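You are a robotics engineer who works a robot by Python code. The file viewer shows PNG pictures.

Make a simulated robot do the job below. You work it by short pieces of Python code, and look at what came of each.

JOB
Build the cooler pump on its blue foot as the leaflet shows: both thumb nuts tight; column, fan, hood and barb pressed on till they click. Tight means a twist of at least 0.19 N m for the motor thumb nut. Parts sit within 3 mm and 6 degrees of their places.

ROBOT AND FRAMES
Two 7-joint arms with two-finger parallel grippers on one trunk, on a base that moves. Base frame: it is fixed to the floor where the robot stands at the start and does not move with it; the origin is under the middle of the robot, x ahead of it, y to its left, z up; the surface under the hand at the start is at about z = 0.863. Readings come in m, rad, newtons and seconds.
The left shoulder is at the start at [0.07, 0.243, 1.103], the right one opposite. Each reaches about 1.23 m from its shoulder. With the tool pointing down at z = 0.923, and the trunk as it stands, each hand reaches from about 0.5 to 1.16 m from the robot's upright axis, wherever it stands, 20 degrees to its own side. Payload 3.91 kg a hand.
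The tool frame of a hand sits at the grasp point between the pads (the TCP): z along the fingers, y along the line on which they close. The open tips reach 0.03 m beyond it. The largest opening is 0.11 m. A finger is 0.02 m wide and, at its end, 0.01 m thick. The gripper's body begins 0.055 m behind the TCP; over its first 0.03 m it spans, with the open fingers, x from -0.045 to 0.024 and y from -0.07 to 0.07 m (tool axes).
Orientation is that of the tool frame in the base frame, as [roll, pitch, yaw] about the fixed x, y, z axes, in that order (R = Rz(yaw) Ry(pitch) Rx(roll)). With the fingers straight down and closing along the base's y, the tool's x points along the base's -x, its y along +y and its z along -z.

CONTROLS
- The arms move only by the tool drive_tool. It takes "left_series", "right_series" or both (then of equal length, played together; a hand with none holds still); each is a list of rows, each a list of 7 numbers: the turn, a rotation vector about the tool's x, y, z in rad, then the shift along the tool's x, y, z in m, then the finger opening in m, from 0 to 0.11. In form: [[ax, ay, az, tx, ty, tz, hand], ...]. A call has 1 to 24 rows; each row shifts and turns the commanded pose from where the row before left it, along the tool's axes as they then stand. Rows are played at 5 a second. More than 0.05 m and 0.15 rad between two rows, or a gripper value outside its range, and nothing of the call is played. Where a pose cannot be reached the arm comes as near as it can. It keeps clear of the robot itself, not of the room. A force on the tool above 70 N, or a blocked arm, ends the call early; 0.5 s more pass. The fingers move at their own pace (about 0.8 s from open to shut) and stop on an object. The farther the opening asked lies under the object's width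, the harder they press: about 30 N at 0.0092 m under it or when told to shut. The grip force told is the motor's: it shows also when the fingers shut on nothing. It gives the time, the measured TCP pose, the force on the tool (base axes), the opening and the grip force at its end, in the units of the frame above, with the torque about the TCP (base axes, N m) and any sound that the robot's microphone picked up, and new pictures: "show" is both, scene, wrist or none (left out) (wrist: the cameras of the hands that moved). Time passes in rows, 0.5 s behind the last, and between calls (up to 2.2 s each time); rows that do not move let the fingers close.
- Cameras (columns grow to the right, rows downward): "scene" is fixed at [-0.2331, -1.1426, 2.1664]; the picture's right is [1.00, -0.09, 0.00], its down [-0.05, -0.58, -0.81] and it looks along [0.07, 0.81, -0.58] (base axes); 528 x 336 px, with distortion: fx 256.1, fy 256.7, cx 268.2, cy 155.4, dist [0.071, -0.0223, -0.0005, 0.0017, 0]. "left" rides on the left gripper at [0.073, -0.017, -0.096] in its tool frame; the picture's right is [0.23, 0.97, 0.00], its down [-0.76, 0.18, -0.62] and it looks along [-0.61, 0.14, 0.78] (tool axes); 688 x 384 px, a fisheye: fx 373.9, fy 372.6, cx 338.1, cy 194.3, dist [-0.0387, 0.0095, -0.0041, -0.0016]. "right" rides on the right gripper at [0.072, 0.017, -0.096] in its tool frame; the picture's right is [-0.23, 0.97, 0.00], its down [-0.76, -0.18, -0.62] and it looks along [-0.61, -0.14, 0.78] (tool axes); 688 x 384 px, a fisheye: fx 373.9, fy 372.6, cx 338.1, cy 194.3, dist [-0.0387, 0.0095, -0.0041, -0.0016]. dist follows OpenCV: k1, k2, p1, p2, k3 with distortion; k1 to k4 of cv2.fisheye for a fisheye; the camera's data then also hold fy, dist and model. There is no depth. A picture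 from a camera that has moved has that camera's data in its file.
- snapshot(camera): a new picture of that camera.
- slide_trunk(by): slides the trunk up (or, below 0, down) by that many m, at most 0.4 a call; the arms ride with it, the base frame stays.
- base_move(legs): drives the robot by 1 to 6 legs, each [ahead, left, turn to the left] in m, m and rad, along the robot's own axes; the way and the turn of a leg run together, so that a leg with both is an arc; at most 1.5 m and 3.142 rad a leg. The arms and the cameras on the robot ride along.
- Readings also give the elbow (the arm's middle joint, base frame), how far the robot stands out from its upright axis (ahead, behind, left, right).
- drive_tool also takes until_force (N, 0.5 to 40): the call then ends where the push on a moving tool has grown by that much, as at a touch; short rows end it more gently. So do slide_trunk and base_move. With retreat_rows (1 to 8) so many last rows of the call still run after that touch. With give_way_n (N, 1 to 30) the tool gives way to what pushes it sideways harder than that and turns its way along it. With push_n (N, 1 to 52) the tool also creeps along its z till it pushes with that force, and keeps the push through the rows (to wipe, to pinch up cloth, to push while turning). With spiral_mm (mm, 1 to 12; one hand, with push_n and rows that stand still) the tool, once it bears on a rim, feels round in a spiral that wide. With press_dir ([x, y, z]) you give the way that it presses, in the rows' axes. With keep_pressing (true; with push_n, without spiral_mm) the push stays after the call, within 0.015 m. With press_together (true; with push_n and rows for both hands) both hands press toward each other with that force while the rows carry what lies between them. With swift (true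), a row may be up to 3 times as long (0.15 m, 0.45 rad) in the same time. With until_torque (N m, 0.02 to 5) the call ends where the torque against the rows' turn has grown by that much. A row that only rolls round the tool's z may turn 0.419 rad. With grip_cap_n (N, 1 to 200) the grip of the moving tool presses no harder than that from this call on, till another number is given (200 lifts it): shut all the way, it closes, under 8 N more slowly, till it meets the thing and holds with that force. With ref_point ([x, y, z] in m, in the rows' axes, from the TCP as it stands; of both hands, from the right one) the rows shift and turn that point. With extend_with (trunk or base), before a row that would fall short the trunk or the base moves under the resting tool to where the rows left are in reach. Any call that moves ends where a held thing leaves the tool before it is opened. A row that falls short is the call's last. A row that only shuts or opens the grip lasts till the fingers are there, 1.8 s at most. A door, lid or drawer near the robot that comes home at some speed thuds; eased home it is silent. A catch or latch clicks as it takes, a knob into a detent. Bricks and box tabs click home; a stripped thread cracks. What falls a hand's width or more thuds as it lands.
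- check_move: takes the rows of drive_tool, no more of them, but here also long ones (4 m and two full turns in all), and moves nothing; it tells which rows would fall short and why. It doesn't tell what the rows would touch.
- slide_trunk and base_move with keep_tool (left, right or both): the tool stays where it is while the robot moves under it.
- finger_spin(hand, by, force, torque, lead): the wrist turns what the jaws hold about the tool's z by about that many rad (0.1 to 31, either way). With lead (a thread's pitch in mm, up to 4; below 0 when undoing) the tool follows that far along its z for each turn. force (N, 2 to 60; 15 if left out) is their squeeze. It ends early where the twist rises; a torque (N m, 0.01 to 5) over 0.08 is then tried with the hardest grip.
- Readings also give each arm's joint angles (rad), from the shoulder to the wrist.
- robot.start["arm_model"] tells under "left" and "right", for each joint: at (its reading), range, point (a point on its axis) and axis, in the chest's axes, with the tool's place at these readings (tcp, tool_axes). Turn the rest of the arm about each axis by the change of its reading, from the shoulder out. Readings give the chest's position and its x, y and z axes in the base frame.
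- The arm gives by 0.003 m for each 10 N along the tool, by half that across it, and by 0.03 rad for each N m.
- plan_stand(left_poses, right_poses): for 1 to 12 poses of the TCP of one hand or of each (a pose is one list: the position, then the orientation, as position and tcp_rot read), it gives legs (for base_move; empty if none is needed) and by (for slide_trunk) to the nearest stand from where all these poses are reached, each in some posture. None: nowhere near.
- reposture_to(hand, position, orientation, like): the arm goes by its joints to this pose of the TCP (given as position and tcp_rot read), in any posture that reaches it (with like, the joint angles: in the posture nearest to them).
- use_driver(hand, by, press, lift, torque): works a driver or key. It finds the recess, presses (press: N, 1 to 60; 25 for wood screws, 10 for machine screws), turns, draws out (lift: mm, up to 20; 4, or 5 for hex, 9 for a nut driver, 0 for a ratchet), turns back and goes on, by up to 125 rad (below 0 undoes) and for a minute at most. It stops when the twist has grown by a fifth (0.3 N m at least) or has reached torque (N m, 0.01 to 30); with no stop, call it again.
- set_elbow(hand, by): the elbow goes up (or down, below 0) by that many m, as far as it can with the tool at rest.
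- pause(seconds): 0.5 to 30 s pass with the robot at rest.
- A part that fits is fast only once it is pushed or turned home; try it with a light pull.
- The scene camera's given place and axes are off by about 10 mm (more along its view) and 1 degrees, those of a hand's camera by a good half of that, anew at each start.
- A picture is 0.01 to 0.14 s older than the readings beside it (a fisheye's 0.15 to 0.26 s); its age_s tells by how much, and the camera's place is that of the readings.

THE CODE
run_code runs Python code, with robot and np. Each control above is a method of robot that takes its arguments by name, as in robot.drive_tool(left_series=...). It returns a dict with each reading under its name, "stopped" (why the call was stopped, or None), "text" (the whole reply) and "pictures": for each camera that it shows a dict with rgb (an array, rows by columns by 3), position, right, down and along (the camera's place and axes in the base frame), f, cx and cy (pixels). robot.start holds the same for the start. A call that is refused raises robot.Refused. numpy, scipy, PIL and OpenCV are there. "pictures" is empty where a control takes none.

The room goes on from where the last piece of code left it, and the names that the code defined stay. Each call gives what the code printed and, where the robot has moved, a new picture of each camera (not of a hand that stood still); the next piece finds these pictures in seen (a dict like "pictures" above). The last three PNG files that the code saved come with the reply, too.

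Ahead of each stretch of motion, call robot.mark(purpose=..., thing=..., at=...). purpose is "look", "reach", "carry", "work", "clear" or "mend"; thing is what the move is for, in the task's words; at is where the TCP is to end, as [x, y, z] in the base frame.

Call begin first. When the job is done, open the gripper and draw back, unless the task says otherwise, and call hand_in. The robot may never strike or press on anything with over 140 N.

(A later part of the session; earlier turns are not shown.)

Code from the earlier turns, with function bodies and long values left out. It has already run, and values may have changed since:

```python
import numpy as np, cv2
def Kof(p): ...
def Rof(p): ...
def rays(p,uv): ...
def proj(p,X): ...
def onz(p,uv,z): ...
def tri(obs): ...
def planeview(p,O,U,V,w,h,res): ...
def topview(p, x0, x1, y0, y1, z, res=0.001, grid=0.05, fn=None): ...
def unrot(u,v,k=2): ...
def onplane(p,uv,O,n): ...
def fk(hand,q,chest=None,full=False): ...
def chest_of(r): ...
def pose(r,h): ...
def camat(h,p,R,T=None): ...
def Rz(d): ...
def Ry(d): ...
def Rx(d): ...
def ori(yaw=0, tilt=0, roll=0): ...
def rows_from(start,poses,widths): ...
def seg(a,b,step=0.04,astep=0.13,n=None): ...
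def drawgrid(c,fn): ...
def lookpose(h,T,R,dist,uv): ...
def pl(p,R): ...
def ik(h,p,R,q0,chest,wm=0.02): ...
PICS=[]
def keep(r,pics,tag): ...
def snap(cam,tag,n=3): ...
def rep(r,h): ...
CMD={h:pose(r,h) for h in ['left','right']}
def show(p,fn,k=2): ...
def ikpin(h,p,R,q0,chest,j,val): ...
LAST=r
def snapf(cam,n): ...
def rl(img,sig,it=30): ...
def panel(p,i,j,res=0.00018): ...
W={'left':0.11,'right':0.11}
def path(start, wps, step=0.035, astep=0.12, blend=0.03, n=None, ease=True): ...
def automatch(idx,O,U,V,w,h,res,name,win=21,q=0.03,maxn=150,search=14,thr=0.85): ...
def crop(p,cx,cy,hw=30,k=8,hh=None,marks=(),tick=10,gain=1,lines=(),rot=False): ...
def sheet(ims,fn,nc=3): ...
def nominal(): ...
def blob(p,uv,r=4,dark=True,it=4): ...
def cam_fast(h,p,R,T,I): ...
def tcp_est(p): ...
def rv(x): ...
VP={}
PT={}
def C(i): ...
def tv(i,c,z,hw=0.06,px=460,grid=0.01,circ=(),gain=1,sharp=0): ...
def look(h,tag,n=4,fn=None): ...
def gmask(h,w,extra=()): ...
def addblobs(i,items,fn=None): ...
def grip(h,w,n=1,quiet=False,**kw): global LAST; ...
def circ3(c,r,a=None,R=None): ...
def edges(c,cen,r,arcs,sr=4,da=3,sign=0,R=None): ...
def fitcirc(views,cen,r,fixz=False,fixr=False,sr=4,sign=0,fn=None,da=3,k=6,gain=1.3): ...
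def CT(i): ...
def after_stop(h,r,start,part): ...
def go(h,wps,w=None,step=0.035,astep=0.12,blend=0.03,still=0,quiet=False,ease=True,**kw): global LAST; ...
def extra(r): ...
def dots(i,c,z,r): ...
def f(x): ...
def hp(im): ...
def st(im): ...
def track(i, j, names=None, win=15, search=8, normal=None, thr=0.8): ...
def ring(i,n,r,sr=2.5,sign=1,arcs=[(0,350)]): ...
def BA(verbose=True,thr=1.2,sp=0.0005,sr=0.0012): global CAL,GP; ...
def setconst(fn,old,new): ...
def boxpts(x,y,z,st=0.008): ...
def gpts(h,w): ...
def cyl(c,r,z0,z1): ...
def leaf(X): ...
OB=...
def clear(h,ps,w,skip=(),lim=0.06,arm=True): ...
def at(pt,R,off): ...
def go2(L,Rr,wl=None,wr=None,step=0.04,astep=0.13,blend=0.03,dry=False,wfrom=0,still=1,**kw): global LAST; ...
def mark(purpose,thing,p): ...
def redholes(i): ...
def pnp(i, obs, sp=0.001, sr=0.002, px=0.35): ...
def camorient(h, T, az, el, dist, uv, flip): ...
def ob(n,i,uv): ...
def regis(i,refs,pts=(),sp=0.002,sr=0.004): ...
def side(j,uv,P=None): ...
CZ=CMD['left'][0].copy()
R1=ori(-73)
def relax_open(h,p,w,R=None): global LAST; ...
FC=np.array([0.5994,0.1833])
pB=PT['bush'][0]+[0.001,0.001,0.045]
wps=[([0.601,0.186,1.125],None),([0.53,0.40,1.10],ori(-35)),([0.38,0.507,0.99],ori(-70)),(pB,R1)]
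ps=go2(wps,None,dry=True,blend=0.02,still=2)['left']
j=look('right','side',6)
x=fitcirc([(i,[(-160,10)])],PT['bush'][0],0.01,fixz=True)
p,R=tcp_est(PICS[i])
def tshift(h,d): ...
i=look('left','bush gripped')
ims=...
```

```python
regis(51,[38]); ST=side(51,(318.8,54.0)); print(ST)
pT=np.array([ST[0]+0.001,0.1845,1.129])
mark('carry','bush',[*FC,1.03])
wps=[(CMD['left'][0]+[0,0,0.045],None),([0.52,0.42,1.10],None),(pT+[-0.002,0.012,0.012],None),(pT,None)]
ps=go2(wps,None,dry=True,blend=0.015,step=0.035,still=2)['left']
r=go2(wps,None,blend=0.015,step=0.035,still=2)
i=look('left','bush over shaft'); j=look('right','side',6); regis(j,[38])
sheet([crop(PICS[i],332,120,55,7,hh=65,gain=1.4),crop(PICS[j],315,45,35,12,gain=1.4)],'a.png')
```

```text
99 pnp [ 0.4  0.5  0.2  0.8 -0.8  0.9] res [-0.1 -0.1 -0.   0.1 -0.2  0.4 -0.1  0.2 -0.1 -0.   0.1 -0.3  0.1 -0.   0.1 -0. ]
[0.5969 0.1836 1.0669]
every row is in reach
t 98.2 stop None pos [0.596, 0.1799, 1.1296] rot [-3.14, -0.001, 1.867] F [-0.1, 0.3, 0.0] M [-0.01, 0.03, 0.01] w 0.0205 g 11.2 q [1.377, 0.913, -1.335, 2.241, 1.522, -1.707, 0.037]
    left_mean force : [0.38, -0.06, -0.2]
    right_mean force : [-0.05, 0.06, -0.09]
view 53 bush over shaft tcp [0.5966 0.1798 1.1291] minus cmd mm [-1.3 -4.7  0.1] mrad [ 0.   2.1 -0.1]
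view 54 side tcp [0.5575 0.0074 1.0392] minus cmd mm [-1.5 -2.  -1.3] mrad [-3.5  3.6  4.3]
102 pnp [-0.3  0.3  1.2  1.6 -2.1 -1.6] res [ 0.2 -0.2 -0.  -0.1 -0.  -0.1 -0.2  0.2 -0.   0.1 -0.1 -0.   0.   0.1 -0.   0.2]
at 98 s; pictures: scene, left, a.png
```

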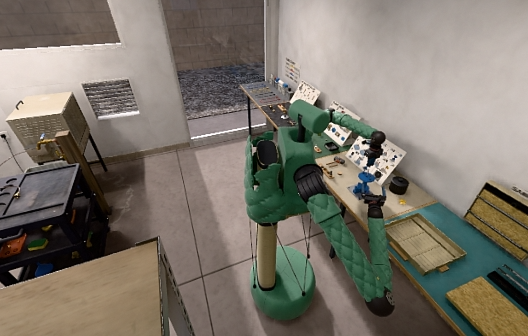

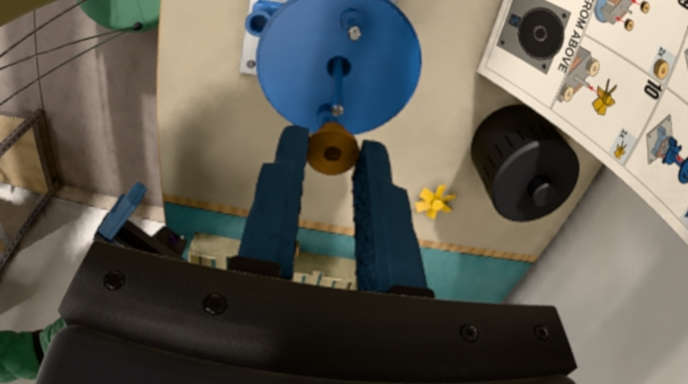

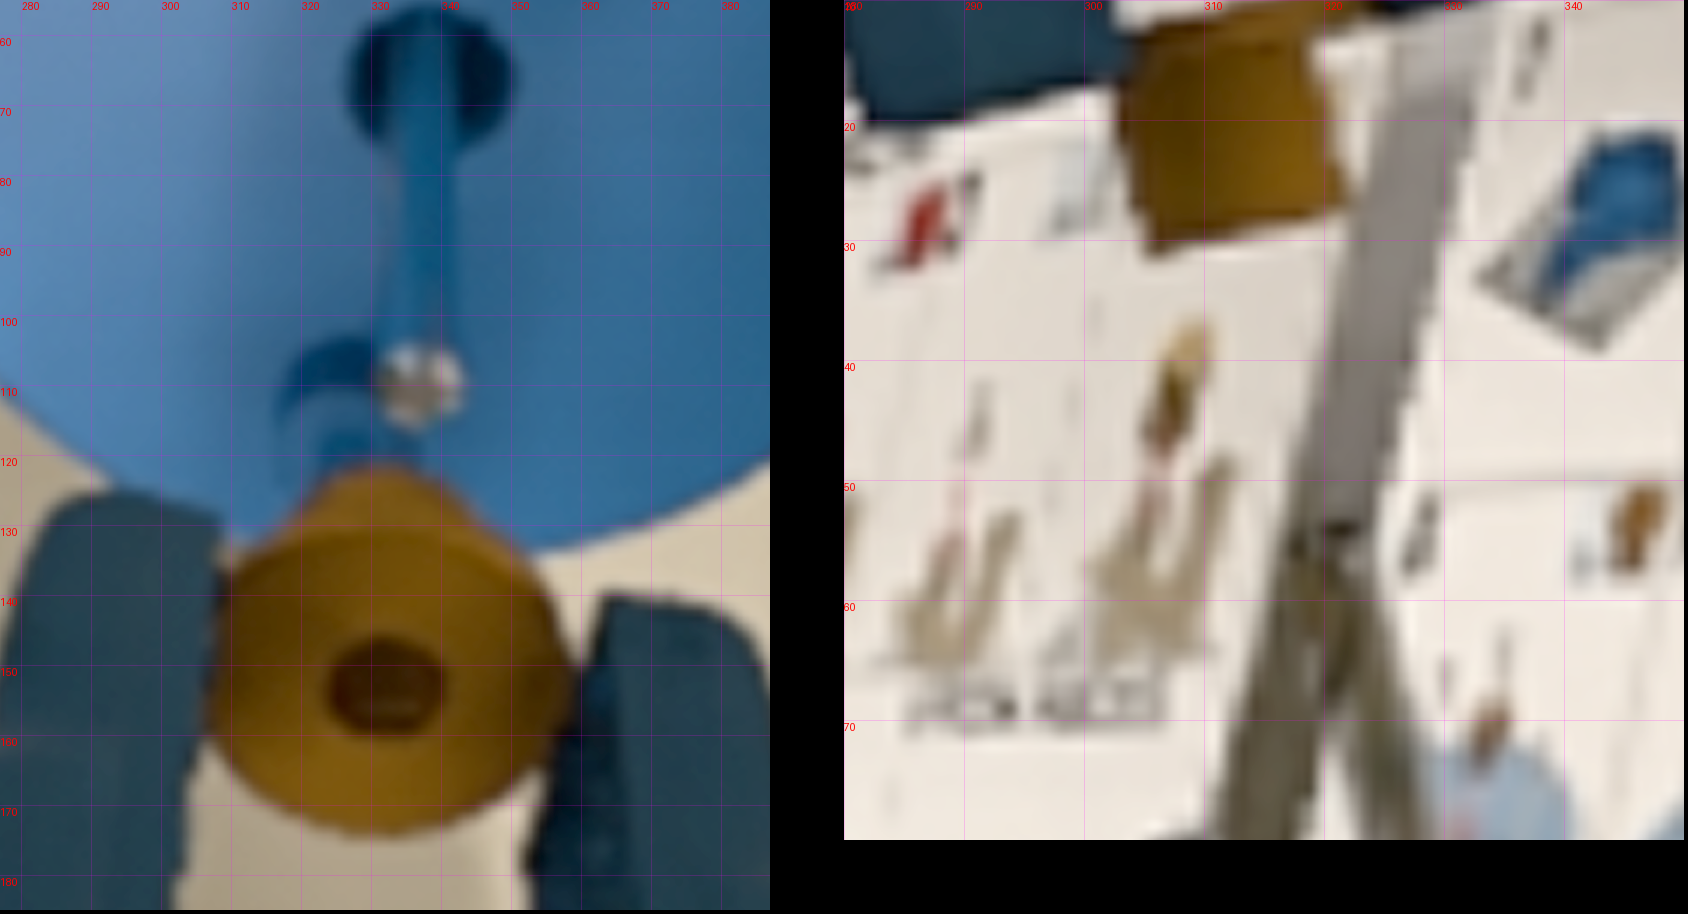

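```python
PICS[53]['mask']=gmask('left',0.021); p,R=regis(53,[17,19,1])
ST,e=tri([(C(53),(336.5,110.7)),(C(54),(320.4,53.5))]); print('shaft',ST,e)
zb=side(54,(313.8,29.2))[2]; print('bush bottom z',zb,p[2]-zb,'dia',np.linalg.norm(side(54,(305.2,31.3))-side(54,(322.3,27.1))))
print('top hole',onz(C(53),(332.2,153.0),p[2]-0.027))
x=fitcirc([(53,[(60,150)])],[0.5965,0.1812,zb],0.0065,fixz=True,fixr=True,sr=5); print(side(54,(313.8,29.2),x[:3]))
print('plate hole',fitcirc([(53,[(-40,60),(150,240)])],[*FC,0.9985],0.007,fixz=True,sr=4))
```

```text
59 pnp [ 1.2 -0.3 -0.9 -0.7 -1.7 -0.3] res [-0.  -0.1 -0.1 -0.2  0.1 -0.1 -0.1 -0.1  0.1  0.2  0.   0.   0.1  0.2  0.2 -0.1]
shaft [0.5979 0.1835 1.067 ] [[0.1, 0.1], [-0.0, 0.0]]
bush bottom z 1.086900979507467 0.041335748737161504 dia 0.013221520363055232
top hole [0.5978 0.1805 1.1012]
circle [0.5971 0.1807 1.0869 0.0065] n [31] rms px 0.14
[0.597  0.1807 1.087 ]
circle [0.5991 0.183  0.9985 0.0077] n [65] rms px 0.17
plate hole [0.5991 0.183  0.9985 0.0077]
at 98 s; pictures: none, as the robot has not moved
```

```python
BT=VP[53][1].T@(np.array([0.5972,0.1807,1.0869])-VP[53][0]); print(BT)
r=go('left',[(CMD['left'][0]+[0.0007,0.0024,-0.017],None)],step=0.007,still=1)
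i=look('left','bush near shaft'); j=look('right','side',6); regis(j,[38]); PICS[i]['mask']=PICS[53]['mask']; p,R=regis(i,[53]); print(p+R@BT-ST)
sheet([crop(PICS[i],332,120,55,7,hh=65,gain=1.4),crop(PICS[j],318,55,35,12,gain=1.4,marks=proj(C(j),[ST,p+R@BT]))],'a.png')
```

```text
[ 0.0013 -0.0002  0.0413]
t 99.3 stop None pos [0.5979, 0.1837, 1.1117] rot [-3.14, -0.001, 1.867] F [0.3, 0.3, 0.8] M [-0.02, -0.02, 0.0] w 0.0205 g 11.0 q [1.354, 0.92, -1.346, 2.239, 1.494, -1.691, 0.024]
   err mm [-0.7 -3.2 -0.3] deg [ 0.03  0.1  -0.03]
view 55 bush near shaft tcp [0.5982 0.184  1.1126] minus cmd mm [-0.4 -2.9  0.6] mrad [-0.4  1.7  0.2]
view 56 side tcp [0.5575 0.0075 1.0391] minus cmd mm [-1.4 -2.  -1.4] mrad [-3.6  3.5  4.8]
99 pnp [-0.2  0.4  1.1  1.7 -2.1 -1.8] res [ 0.2 -0.2 -0.1 -0.1 -0.  -0.1 -0.2  0.2 -0.1 -0.   0.   0.1 -0.   0.2 -0.1  0.1]
56 pnp [-0.  -0.9  1.4  0.3 -0.3 -0.5] res [ 0.  -0.1 -0.1 -0.2  0.2 -0.  -0.3 -0.2  0.1  0.1  0.1  0.   0.1  0.2  0.2 -0.1]
[-0.0004  0.0009  0.0056]
at 99 s; pictures: scene, left, a.png
```

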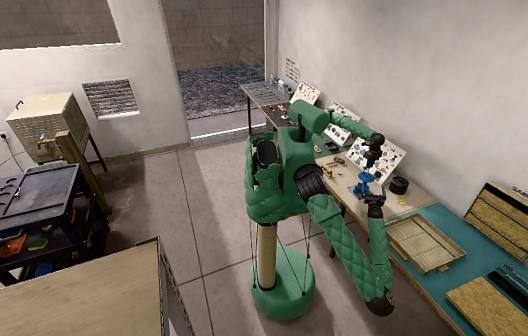

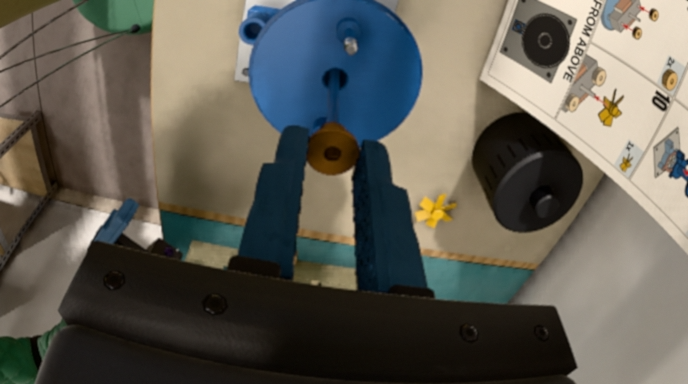

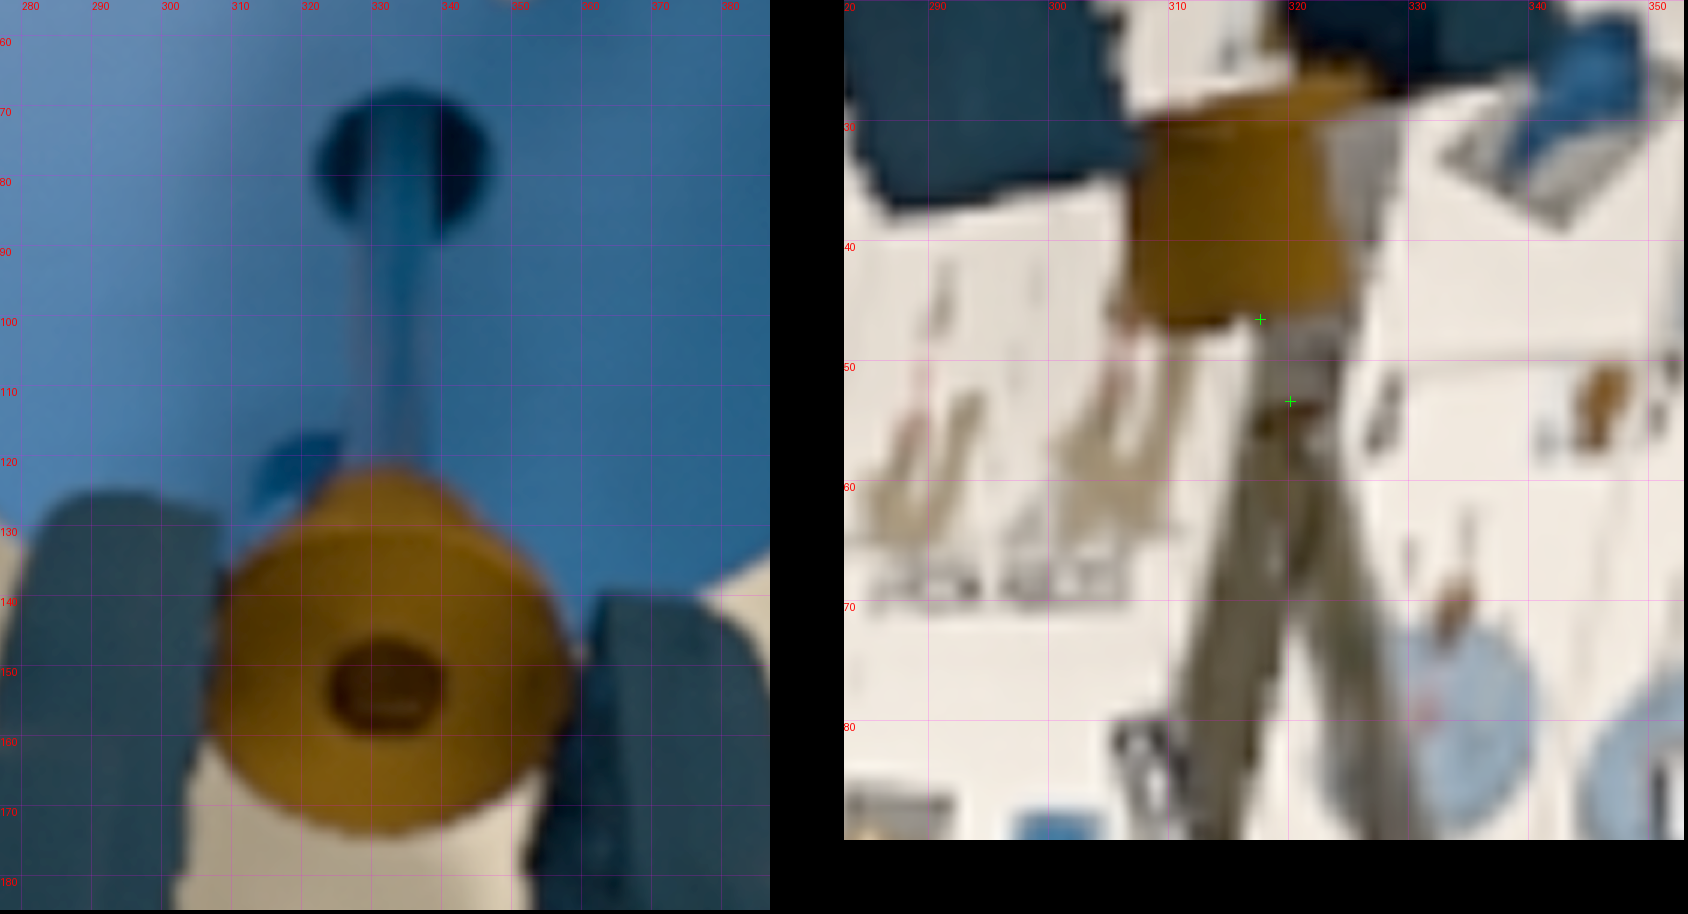

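```python
c0=CMD['left'][0]+[0.0005,-0.001,0]
r=go('left',[(c0-[0,0,0.002],None),(c0-[0,0,0.022],None)],step=0.0025,blend=0.001,until_force=2.5,ease=False)
if not r['stopped']:
    r=go('left',[(c0+[0.0011,-0.0007,-0.068],None),(c0+[0.0011,-0.0007,-0.087],None)],step=0.005,blend=0.001,until_force=2.5)
i=look('left','bush down'); j=look('right','side',6); regis(j,[38])
sheet([crop(PICS[i],332,170,75,5,hh=100,gain=1.4,rot=True),crop(PICS[j],330,95,60,8,gain=1.4)],'a.png')
```

```text
t 101.5 stop None pos [0.5986, 0.1851, 1.0896] rot [-3.14, -0.003, 1.867] F [-0.1, -1.0, -0.7] M [-0.02, 0.01, -0.03] w 0.0205 g 11.6 q [1.325, 0.923, -1.361, 2.234, 1.454, -1.67, 0.017]
   err mm [-0.5 -0.8 -0.4] deg [ 0.14  0.14 -0.03]
t 104.6 stop stopped in row 13 (left hand): the force on the tool changed by as much as was asked; the commanded pose now lies on the row's line, as far along as the tool got pos [0.5986, 0.1837, 1.0404] rot [-3.14, -0.001, 1.867] F [0.0, 0.3, -0.1] M [0.0, 0.03, 0.0] w 0.0205 g 11.1 q [1.276, 0.922, -1.41, 2.222, 1.377, -1.614, 0.007]
   err mm [-1.6 -1.5 15.4] deg [ 0.03  0.1  -0.03]
view 57 bush down tcp [0.5991 0.1837 1.0405] minus cmd mm [-1.  -1.5  0.1] mrad [-0.8  2.1 -0.2]
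view 58 side tcp [0.5577 0.0076 1.0391] minus cmd mm [-1.3 -1.9 -1.5] mrad [-4.   3.8  4.3]
108 pnp [-0.   0.4  1.2  1.8 -1.6 -1.4] res [ 0.1 -0.1 -0.1 -0.1 -0.   0.1 -0.2  0.2 -0.1  0.1 -0.1 -0.   0.  -0.  -0.   0. ]
at 105 s; pictures: scene, left, a.png
```

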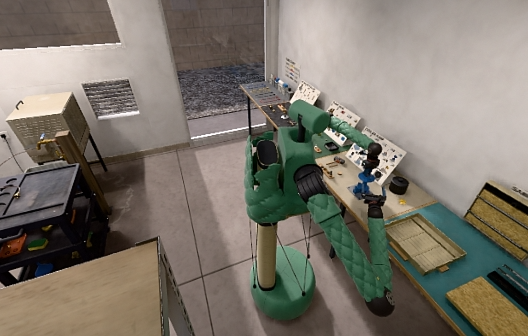

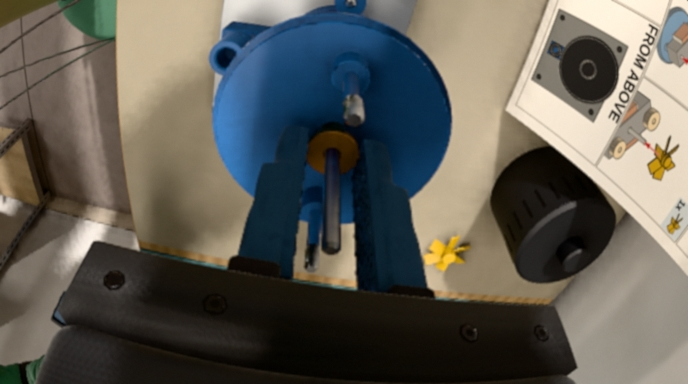

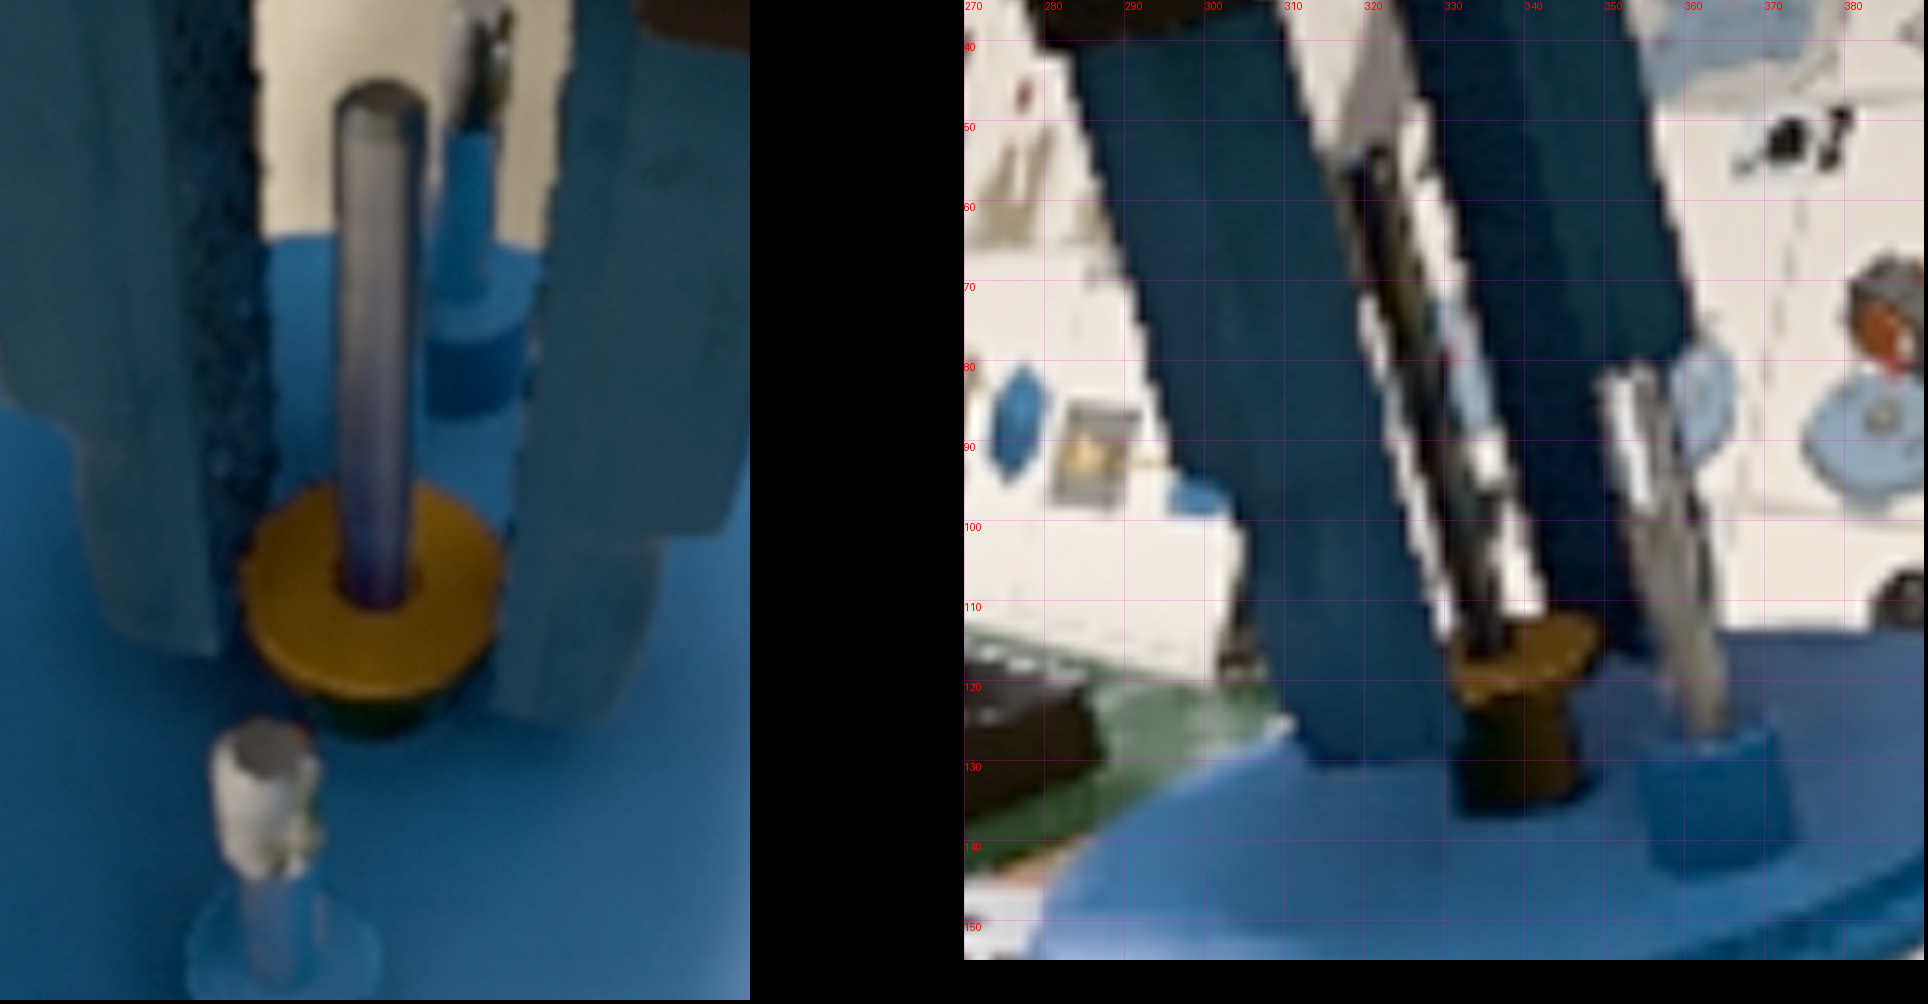

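```python
PICS[57]['mask']=PICS[53]['mask']; p,R=regis(57,[53,17]); print(p+R@BT)
for k in (53,55,57): fitcirc([(k,[(-35,40),(185,240)])],[*FC,0.997],0.0543,fixz=True,sr=3)
```

```text
43 pnp [ 0.1 -0.4 -0.5  0.2 -0.5  0.4] res [ 0.  -0.1 -0.2 -0.3  0.1 -0.  -0.2 -0.1  0.2  0.2  0.   0.   0.1  0.1  0.2 -0.1]
[0.5986 0.1845 0.9987]
circle [0.5985 0.1838 0.997  0.0543] n [44] rms px 0.27
circle [0.5985 0.1837 0.997  0.0543] n [44] rms px 0.33
circle [0.5984 0.1841 0.997  0.0541] n [43] rms px 0.38
at 105 s; pictures: none, as the robot has not moved
```

```python
c0=CMD['left'][0]+[0.0004,-0.0013,0]
r=go('left',[(c0,None),(c0-[0,0,0.015],None)],step=0.002,blend=0,until_force=3.5)
i=look('left','bush down'); j=look('right','side',6); regis(j,[38])
sheet([crop(PICS[i],332,170,75,5,hh=100,gain=1.4,rot=True),crop(PICS[j],330,105,50,8,gain=1.4)],'a.png')
```

```text
t 105.8 stop stopped in row 3 (left hand): the force on the tool changed by as much as was asked; the commanded pose now lies on the row's line, as far along as the tool got pos [0.599, 0.1821, 1.0401] rot [-3.14, -0.003, 1.867] F [-0.3, -0.6, -0.4] M [0.0, 0.03, 0.01] w 0.0205 g 11.6 q [1.274, 0.918, -1.412, 2.22, 1.375, -1.616, 0.009]
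   err mm [-1.6 -1.8 14.7] deg [ 0.14  0.14 -0.03]
view 59 bush down tcp [0.5993 0.182  1.04  ] minus cmd mm [-1.2 -1.9 -0.1] mrad [ 1.4  2.1 -1. ]
view 60 side tcp [0.5575 0.0074 1.0391] minus cmd mm [-1.5 -2.  -1.4] mrad [-3.5  3.6  4.3]
101 pnp [-0.1  0.2  1.3  1.7 -2.1 -1. ] res [ 0.2 -0.2 -0.1 -0.1 -0.  -0.1 -0.2  0.3 -0.   0.1 -0.   0.   0.1 -0.   0.   0.1]
at 106 s; pictures: scene, a.png
```

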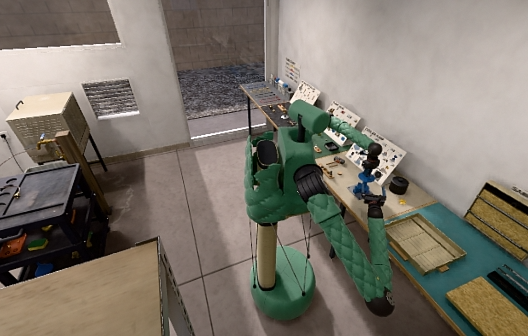

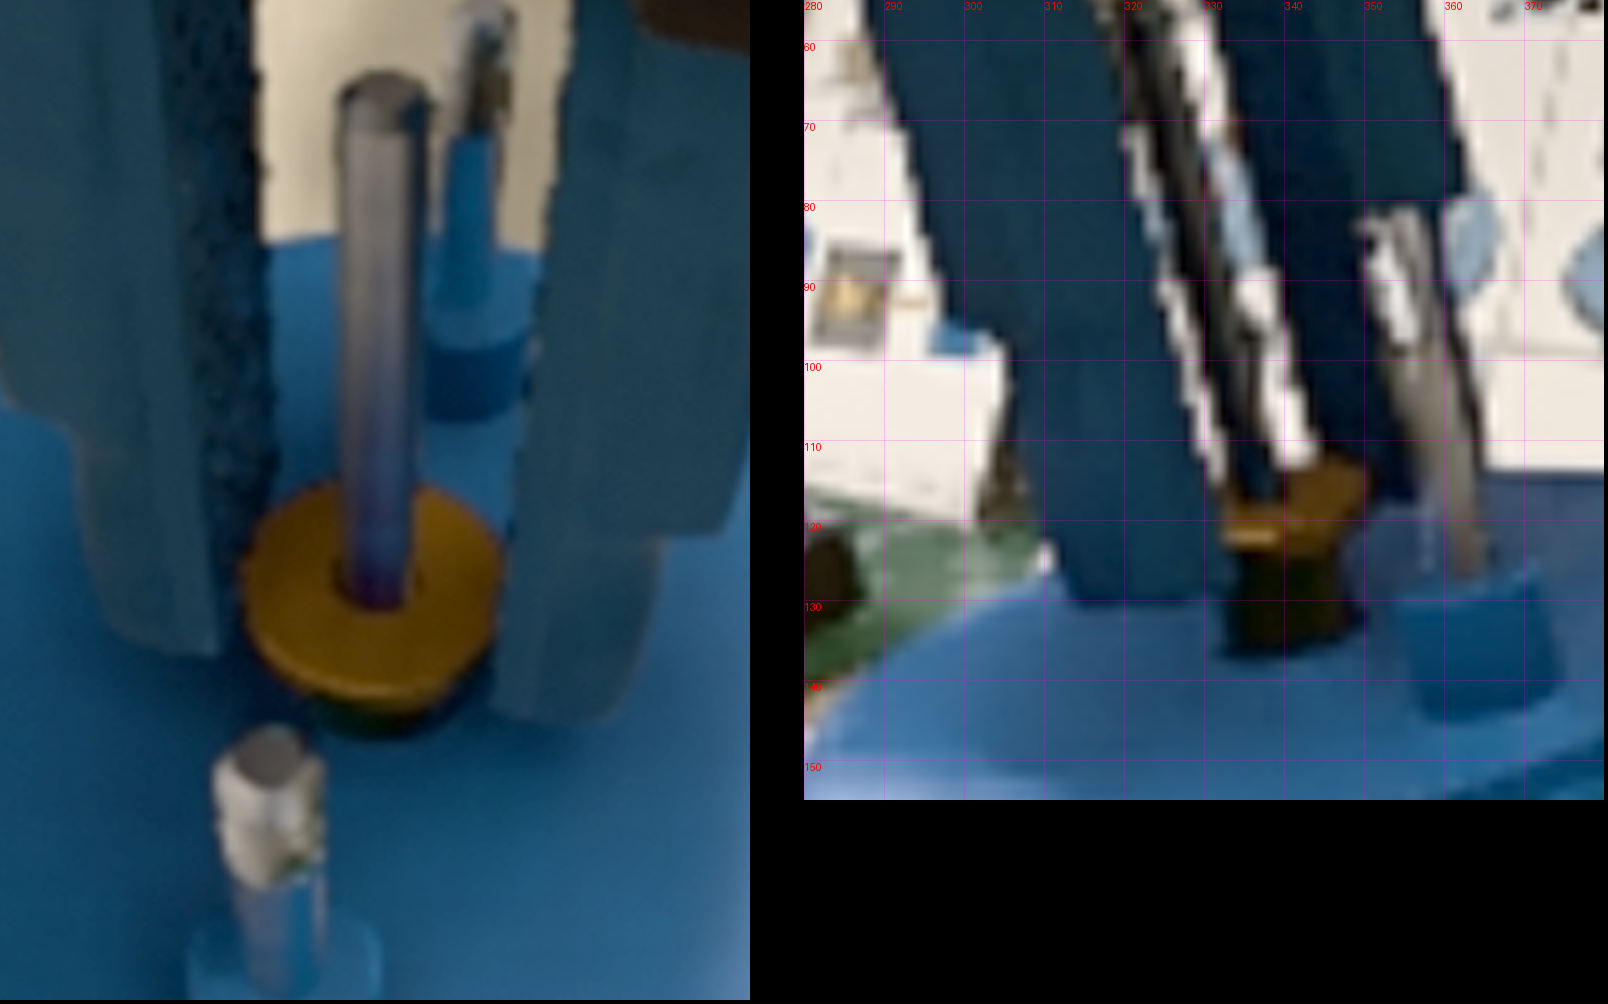

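```python
PICS[59]['mask']=PICS[53]['mask']; p,R=regis(59,[57,53,17]); print(p+R@BT)
H1=fitcirc([(53,[(-40,60),(150,240)]),(55,[(-40,60),(150,240)])],[*FC,0.9985],0.007,fixz=True,sr=4)
x=fitcirc([(59,[(-35,40),(185,240)])],[*FC,0.997],0.0543,fixz=True,sr=3)
x=fitcirc([(59,[(60,150)])],p+R@BT,0.0065,fixz=True,fixr=True,sr=3)
print('stud L',[onz(C(k),blob(PICS[k],uv,r_,False),1.0445) for k,uv,r_ in ((53,(355,33),8),(55,(351,47),9))],onz(C(57),(407-266/5,270-748/5),1.0445),onz(C(59),(407-270/5,270-757/5),1.0445))
sheet([crop(PICS[59],332,135,30,12,gain=2.2,lines=[proj(C(59),circ3(H1[:3],0.0077))]),crop(PICS[60],340,130,20,18,gain=1.8),crop(PICS[51],340,130,20,18,gain=1.8,lines=[proj(C(51),circ3(H1[:3],0.0077))])],'a.png')
```

```text
42 pnp [ 0.5  0.5 -0.4 -1.  -1.   2.1] res [ 0.1 -0.1 -0.1 -0.3  0.1 -0.  -0.2 -0.1  0.1  0.   0.   0.   0.1  0.1  0.2 -0.1]
[0.5992 0.1837 0.9982]
circle [0.599  0.1828 0.9985 0.0077] n [65, 65] rms px 0.37
circle [0.5985 0.1838 0.997  0.0541] n [43] rms px 0.4
circle [0.5988 0.1837 0.9982 0.0065] n [31] rms px 0.62
stud L [array([0.5887, 0.2171, 1.0445]), array([0.5885, 0.2178, 1.0445])] [0.5897 0.2149 1.0445] [0.5896 0.2146 1.0445]
at 106 s; pictures: none, as the robot has not moved
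```

View /workdir/runs/start0/a.png

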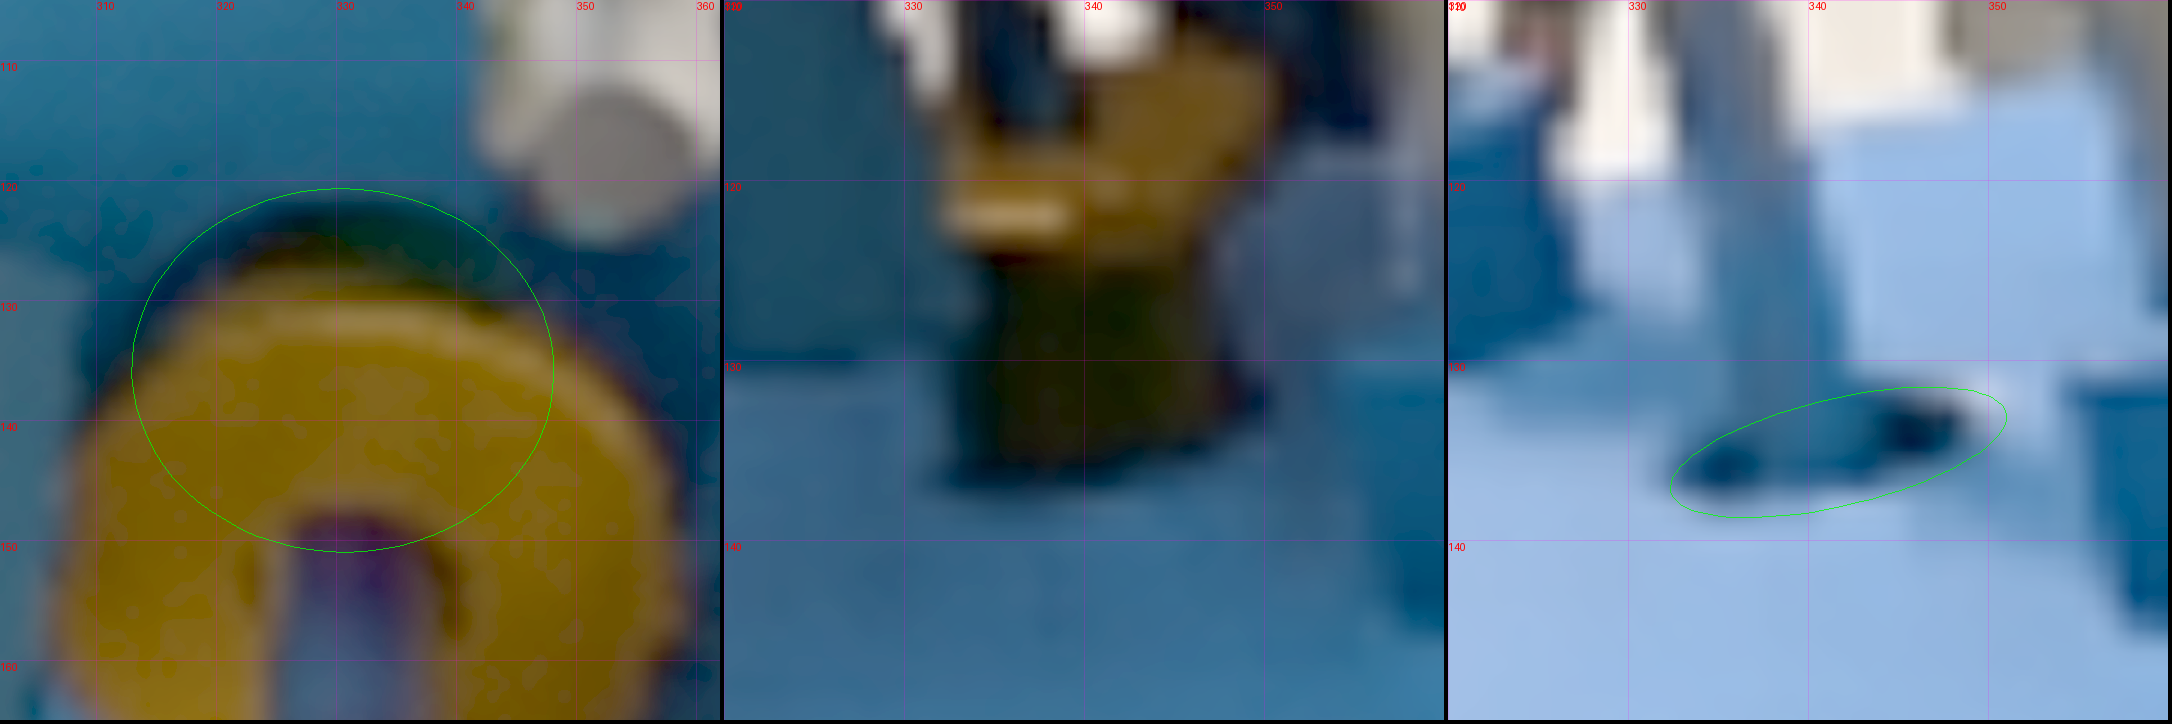

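```python
c0=CMD['left'][0]+[0.0,-0.0008,0]
r=go('left',[(c0+[0,0,0.0003],None),(c0-[0,0,0.015],None)],step=0.0018,blend=0,until_force=6)
i=look('left','bush down'); j=look('right','side',6); regis(j,[38])
sheet([crop(PICS[i],332,170,75,5,hh=100,gain=1.4,rot=True),crop(PICS[j],330,105,50,8,gain=1.4)],'a.png')
```

```text
t 107.0 stop stopped in row 4 (left hand): the force on the tool changed by as much as was asked; the commanded pose now lies on the row's line, as far along as the tool got pos [0.5994, 0.1816, 1.039] rot [-3.138, -0.001, 1.867] F [-0.5, -1.2, 1.4] M [-0.03, 0.04, -0.01] w 0.0205 g 11.8 q [1.272, 0.918, -1.41, 2.218, 1.377, -1.614, 0.007]
   err mm [-1.2 -1.5 13.9] deg [-0.01  0.21 -0.03]
view 61 bush down tcp [0.5995 0.1815 1.0387] minus cmd mm [-1.  -1.6 -0.3] mrad [-1.1  3.8 -0.4]
view 62 side tcp [0.5575 0.0073 1.0391] minus cmd mm [-1.5 -2.2 -1.4] mrad [-3.4  3.6  4.2]
101 pnp [-0.   0.4  1.3  1.5 -1.8 -1.1] res [ 0.2 -0.2 -0.  -0.1 -0.  -0.  -0.2  0.3 -0.   0.1 -0.1 -0.   0.1 -0.  -0.   0.1]
at 107 s; pictures: scene, a.png
```

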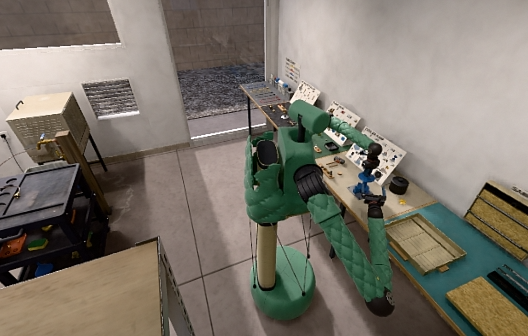

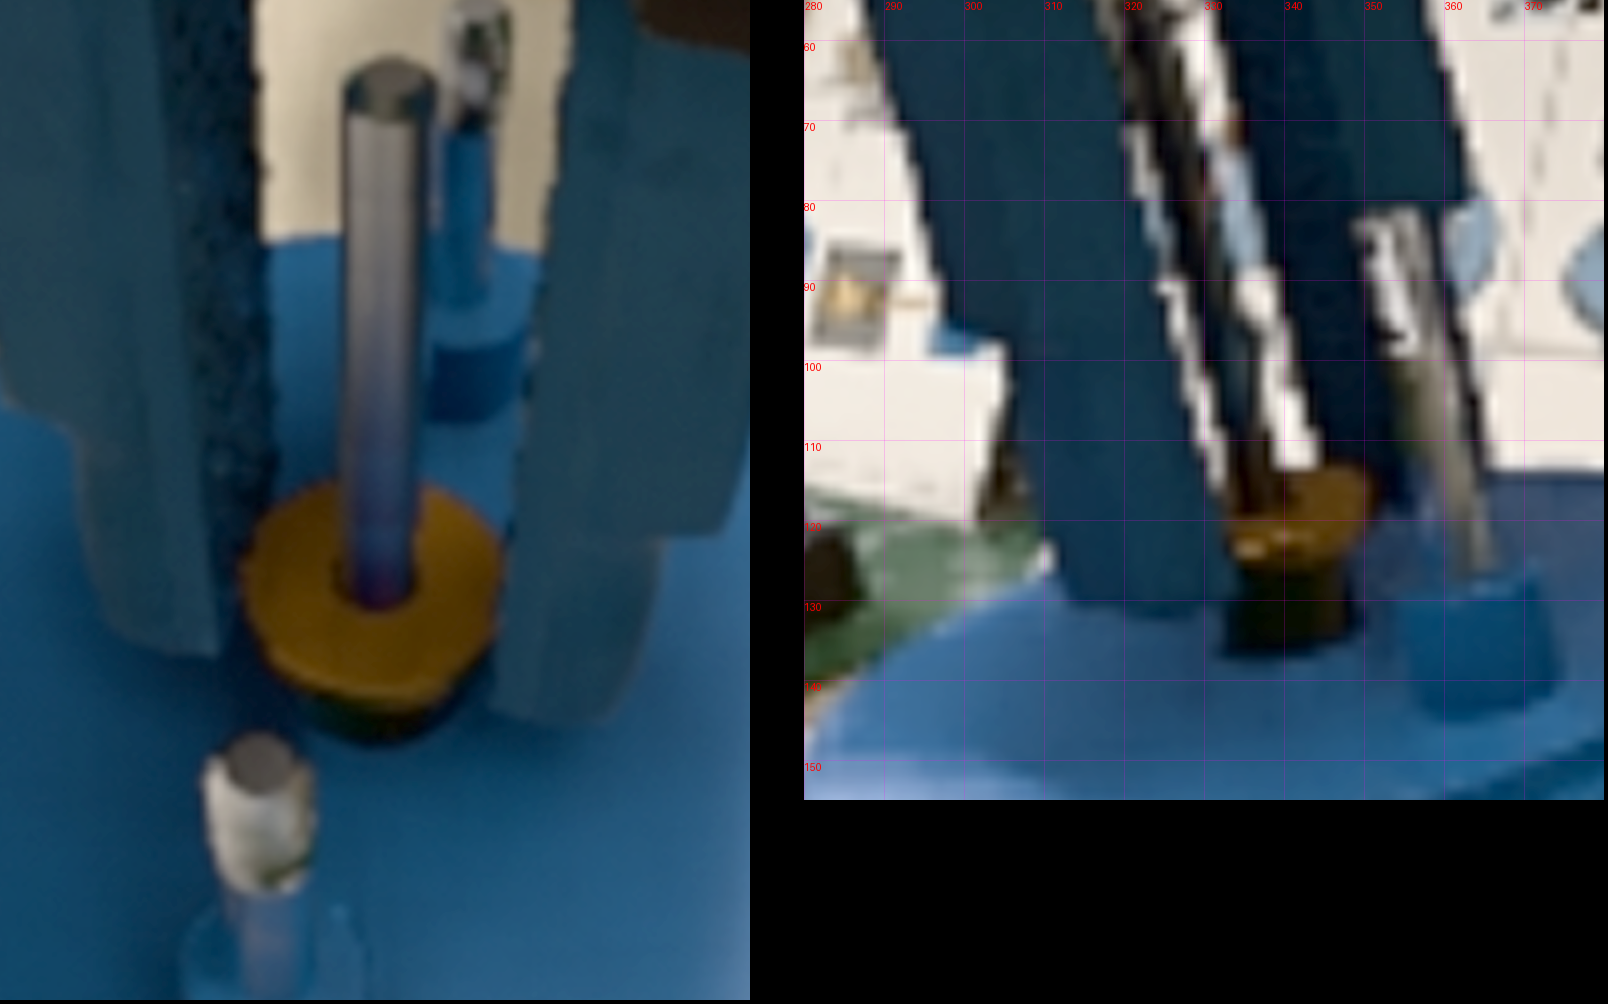

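```python
i=look('left','bush',12); j=look('right','side',12); regis(j,[38])
PICS[i]['mask']=PICS[53]['mask']; p,R=regis(i,[57,53,17]); print(p+R@BT)
sheet([crop(PICS[i],332,135,30,12,gain=2.2,lines=[proj(C(i),circ3(H1[:3],0.0077))]),crop(PICS[j],340,130,20,18,gain=2.2),crop(PICS[37],333,143,24,14,gain=2),crop(PICS[54],313,20,16,20,gain=1.3)],'c.png',2)
```

```text
view 63 bush tcp [0.5995 0.1815 1.0387] minus cmd mm [-1.  -1.6 -0.3] mrad [-1.1  3.8 -0.4]
view 64 side tcp [0.5575 0.0073 1.0391] minus cmd mm [-1.5 -2.2 -1.4] mrad [-3.4  3.6  4.2]
101 pnp [-0.   0.4  1.4  1.5 -1.8 -1.1] res [ 0.2 -0.2 -0.  -0.1 -0.  -0.  -0.2  0.3 -0.   0.1 -0.1 -0.   0.1 -0.  -0.   0.1]
41 pnp [ 0.3  0.2  0.3  0.5 -0.8  1. ] res [ 0.  -0.1 -0.2 -0.3  0.1 -0.  -0.2 -0.1  0.1  0.   0.   0.   0.1  0.1  0.2 -0.1]
[0.5992 0.1829 0.9976]
at 107 s; pictures: c.png
```

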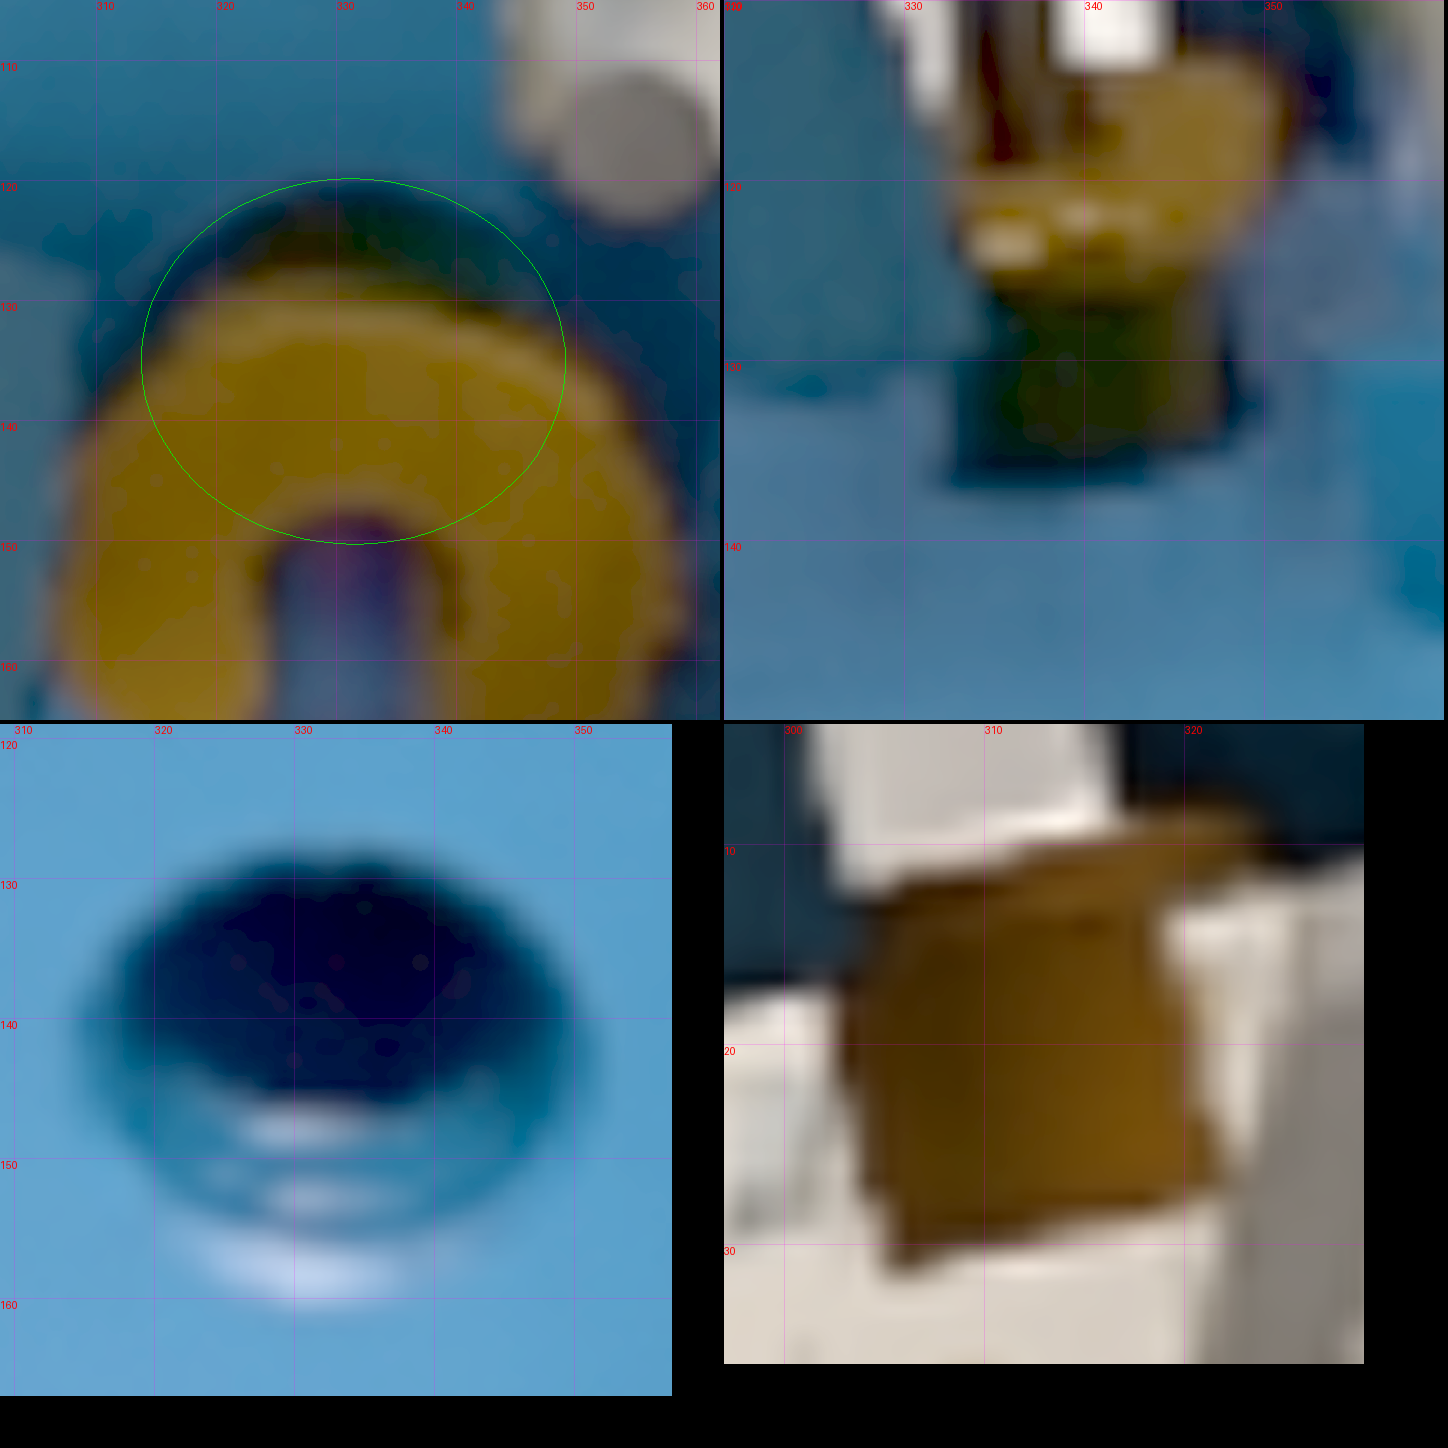

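```python
mark('work','bush',[*FC,1.029])
r=robot.drive_tool(left_series=[[0,0,0,0,0,0,0.0]]*2,push_n=6,spiral_mm=1.5); LAST=r; rep(r,'left'); extra(r)
i=look('left','bush down'); j=look('right','side',6); regis(j,[38])
sheet([crop(PICS[i],332,190,75,5,hh=100,gain=1.4,rot=True),crop(PICS[j],330,105,50,8,gain=1.4)],'a.png')
```

```text
t 110.9 stop stopped in row 2 (left hand): it sank and bears again, or is held from two sides; the commanded pose is now the measured one pos [0.5993, 0.1817, 1.0291] rot [-3.14, -0.001, 1.867] F [-1.2, -1.1, 1.4] M [-0.04, 0.0, -0.01] w 0.0205 g 11.3 q [1.26, 0.916, -1.415, 2.215, 1.36, -1.606, 0.005]
    left_mean force : [-1.17, -1.13, 3.58]
    right_mean force : [-0.04, -0.11, 0.08]
    the left tool went since the first touch : [0.0003, -0.0001, -0.0097]
view 65 bush down tcp [0.5998 0.1819 1.0295] minus cmd mm [-0.8 -1.2 -9.5] mrad [-1.2  1.9 -0.9]
view 66 side tcp [0.5577 0.0073 1.0391] minus cmd mm [-1.3 -2.1 -1.4] mrad [-3.4  3.7  4.3]
105 pnp [-0.2  0.4  1.3  1.3 -1.5 -1.4] res [ 0.1 -0.1 -0.  -0.1 -0.   0.1 -0.2  0.2 -0.1  0.1 -0.1 -0.   0.  -0.  -0.   0.1]
at 111 s; pictures: scene, left, a.png
```

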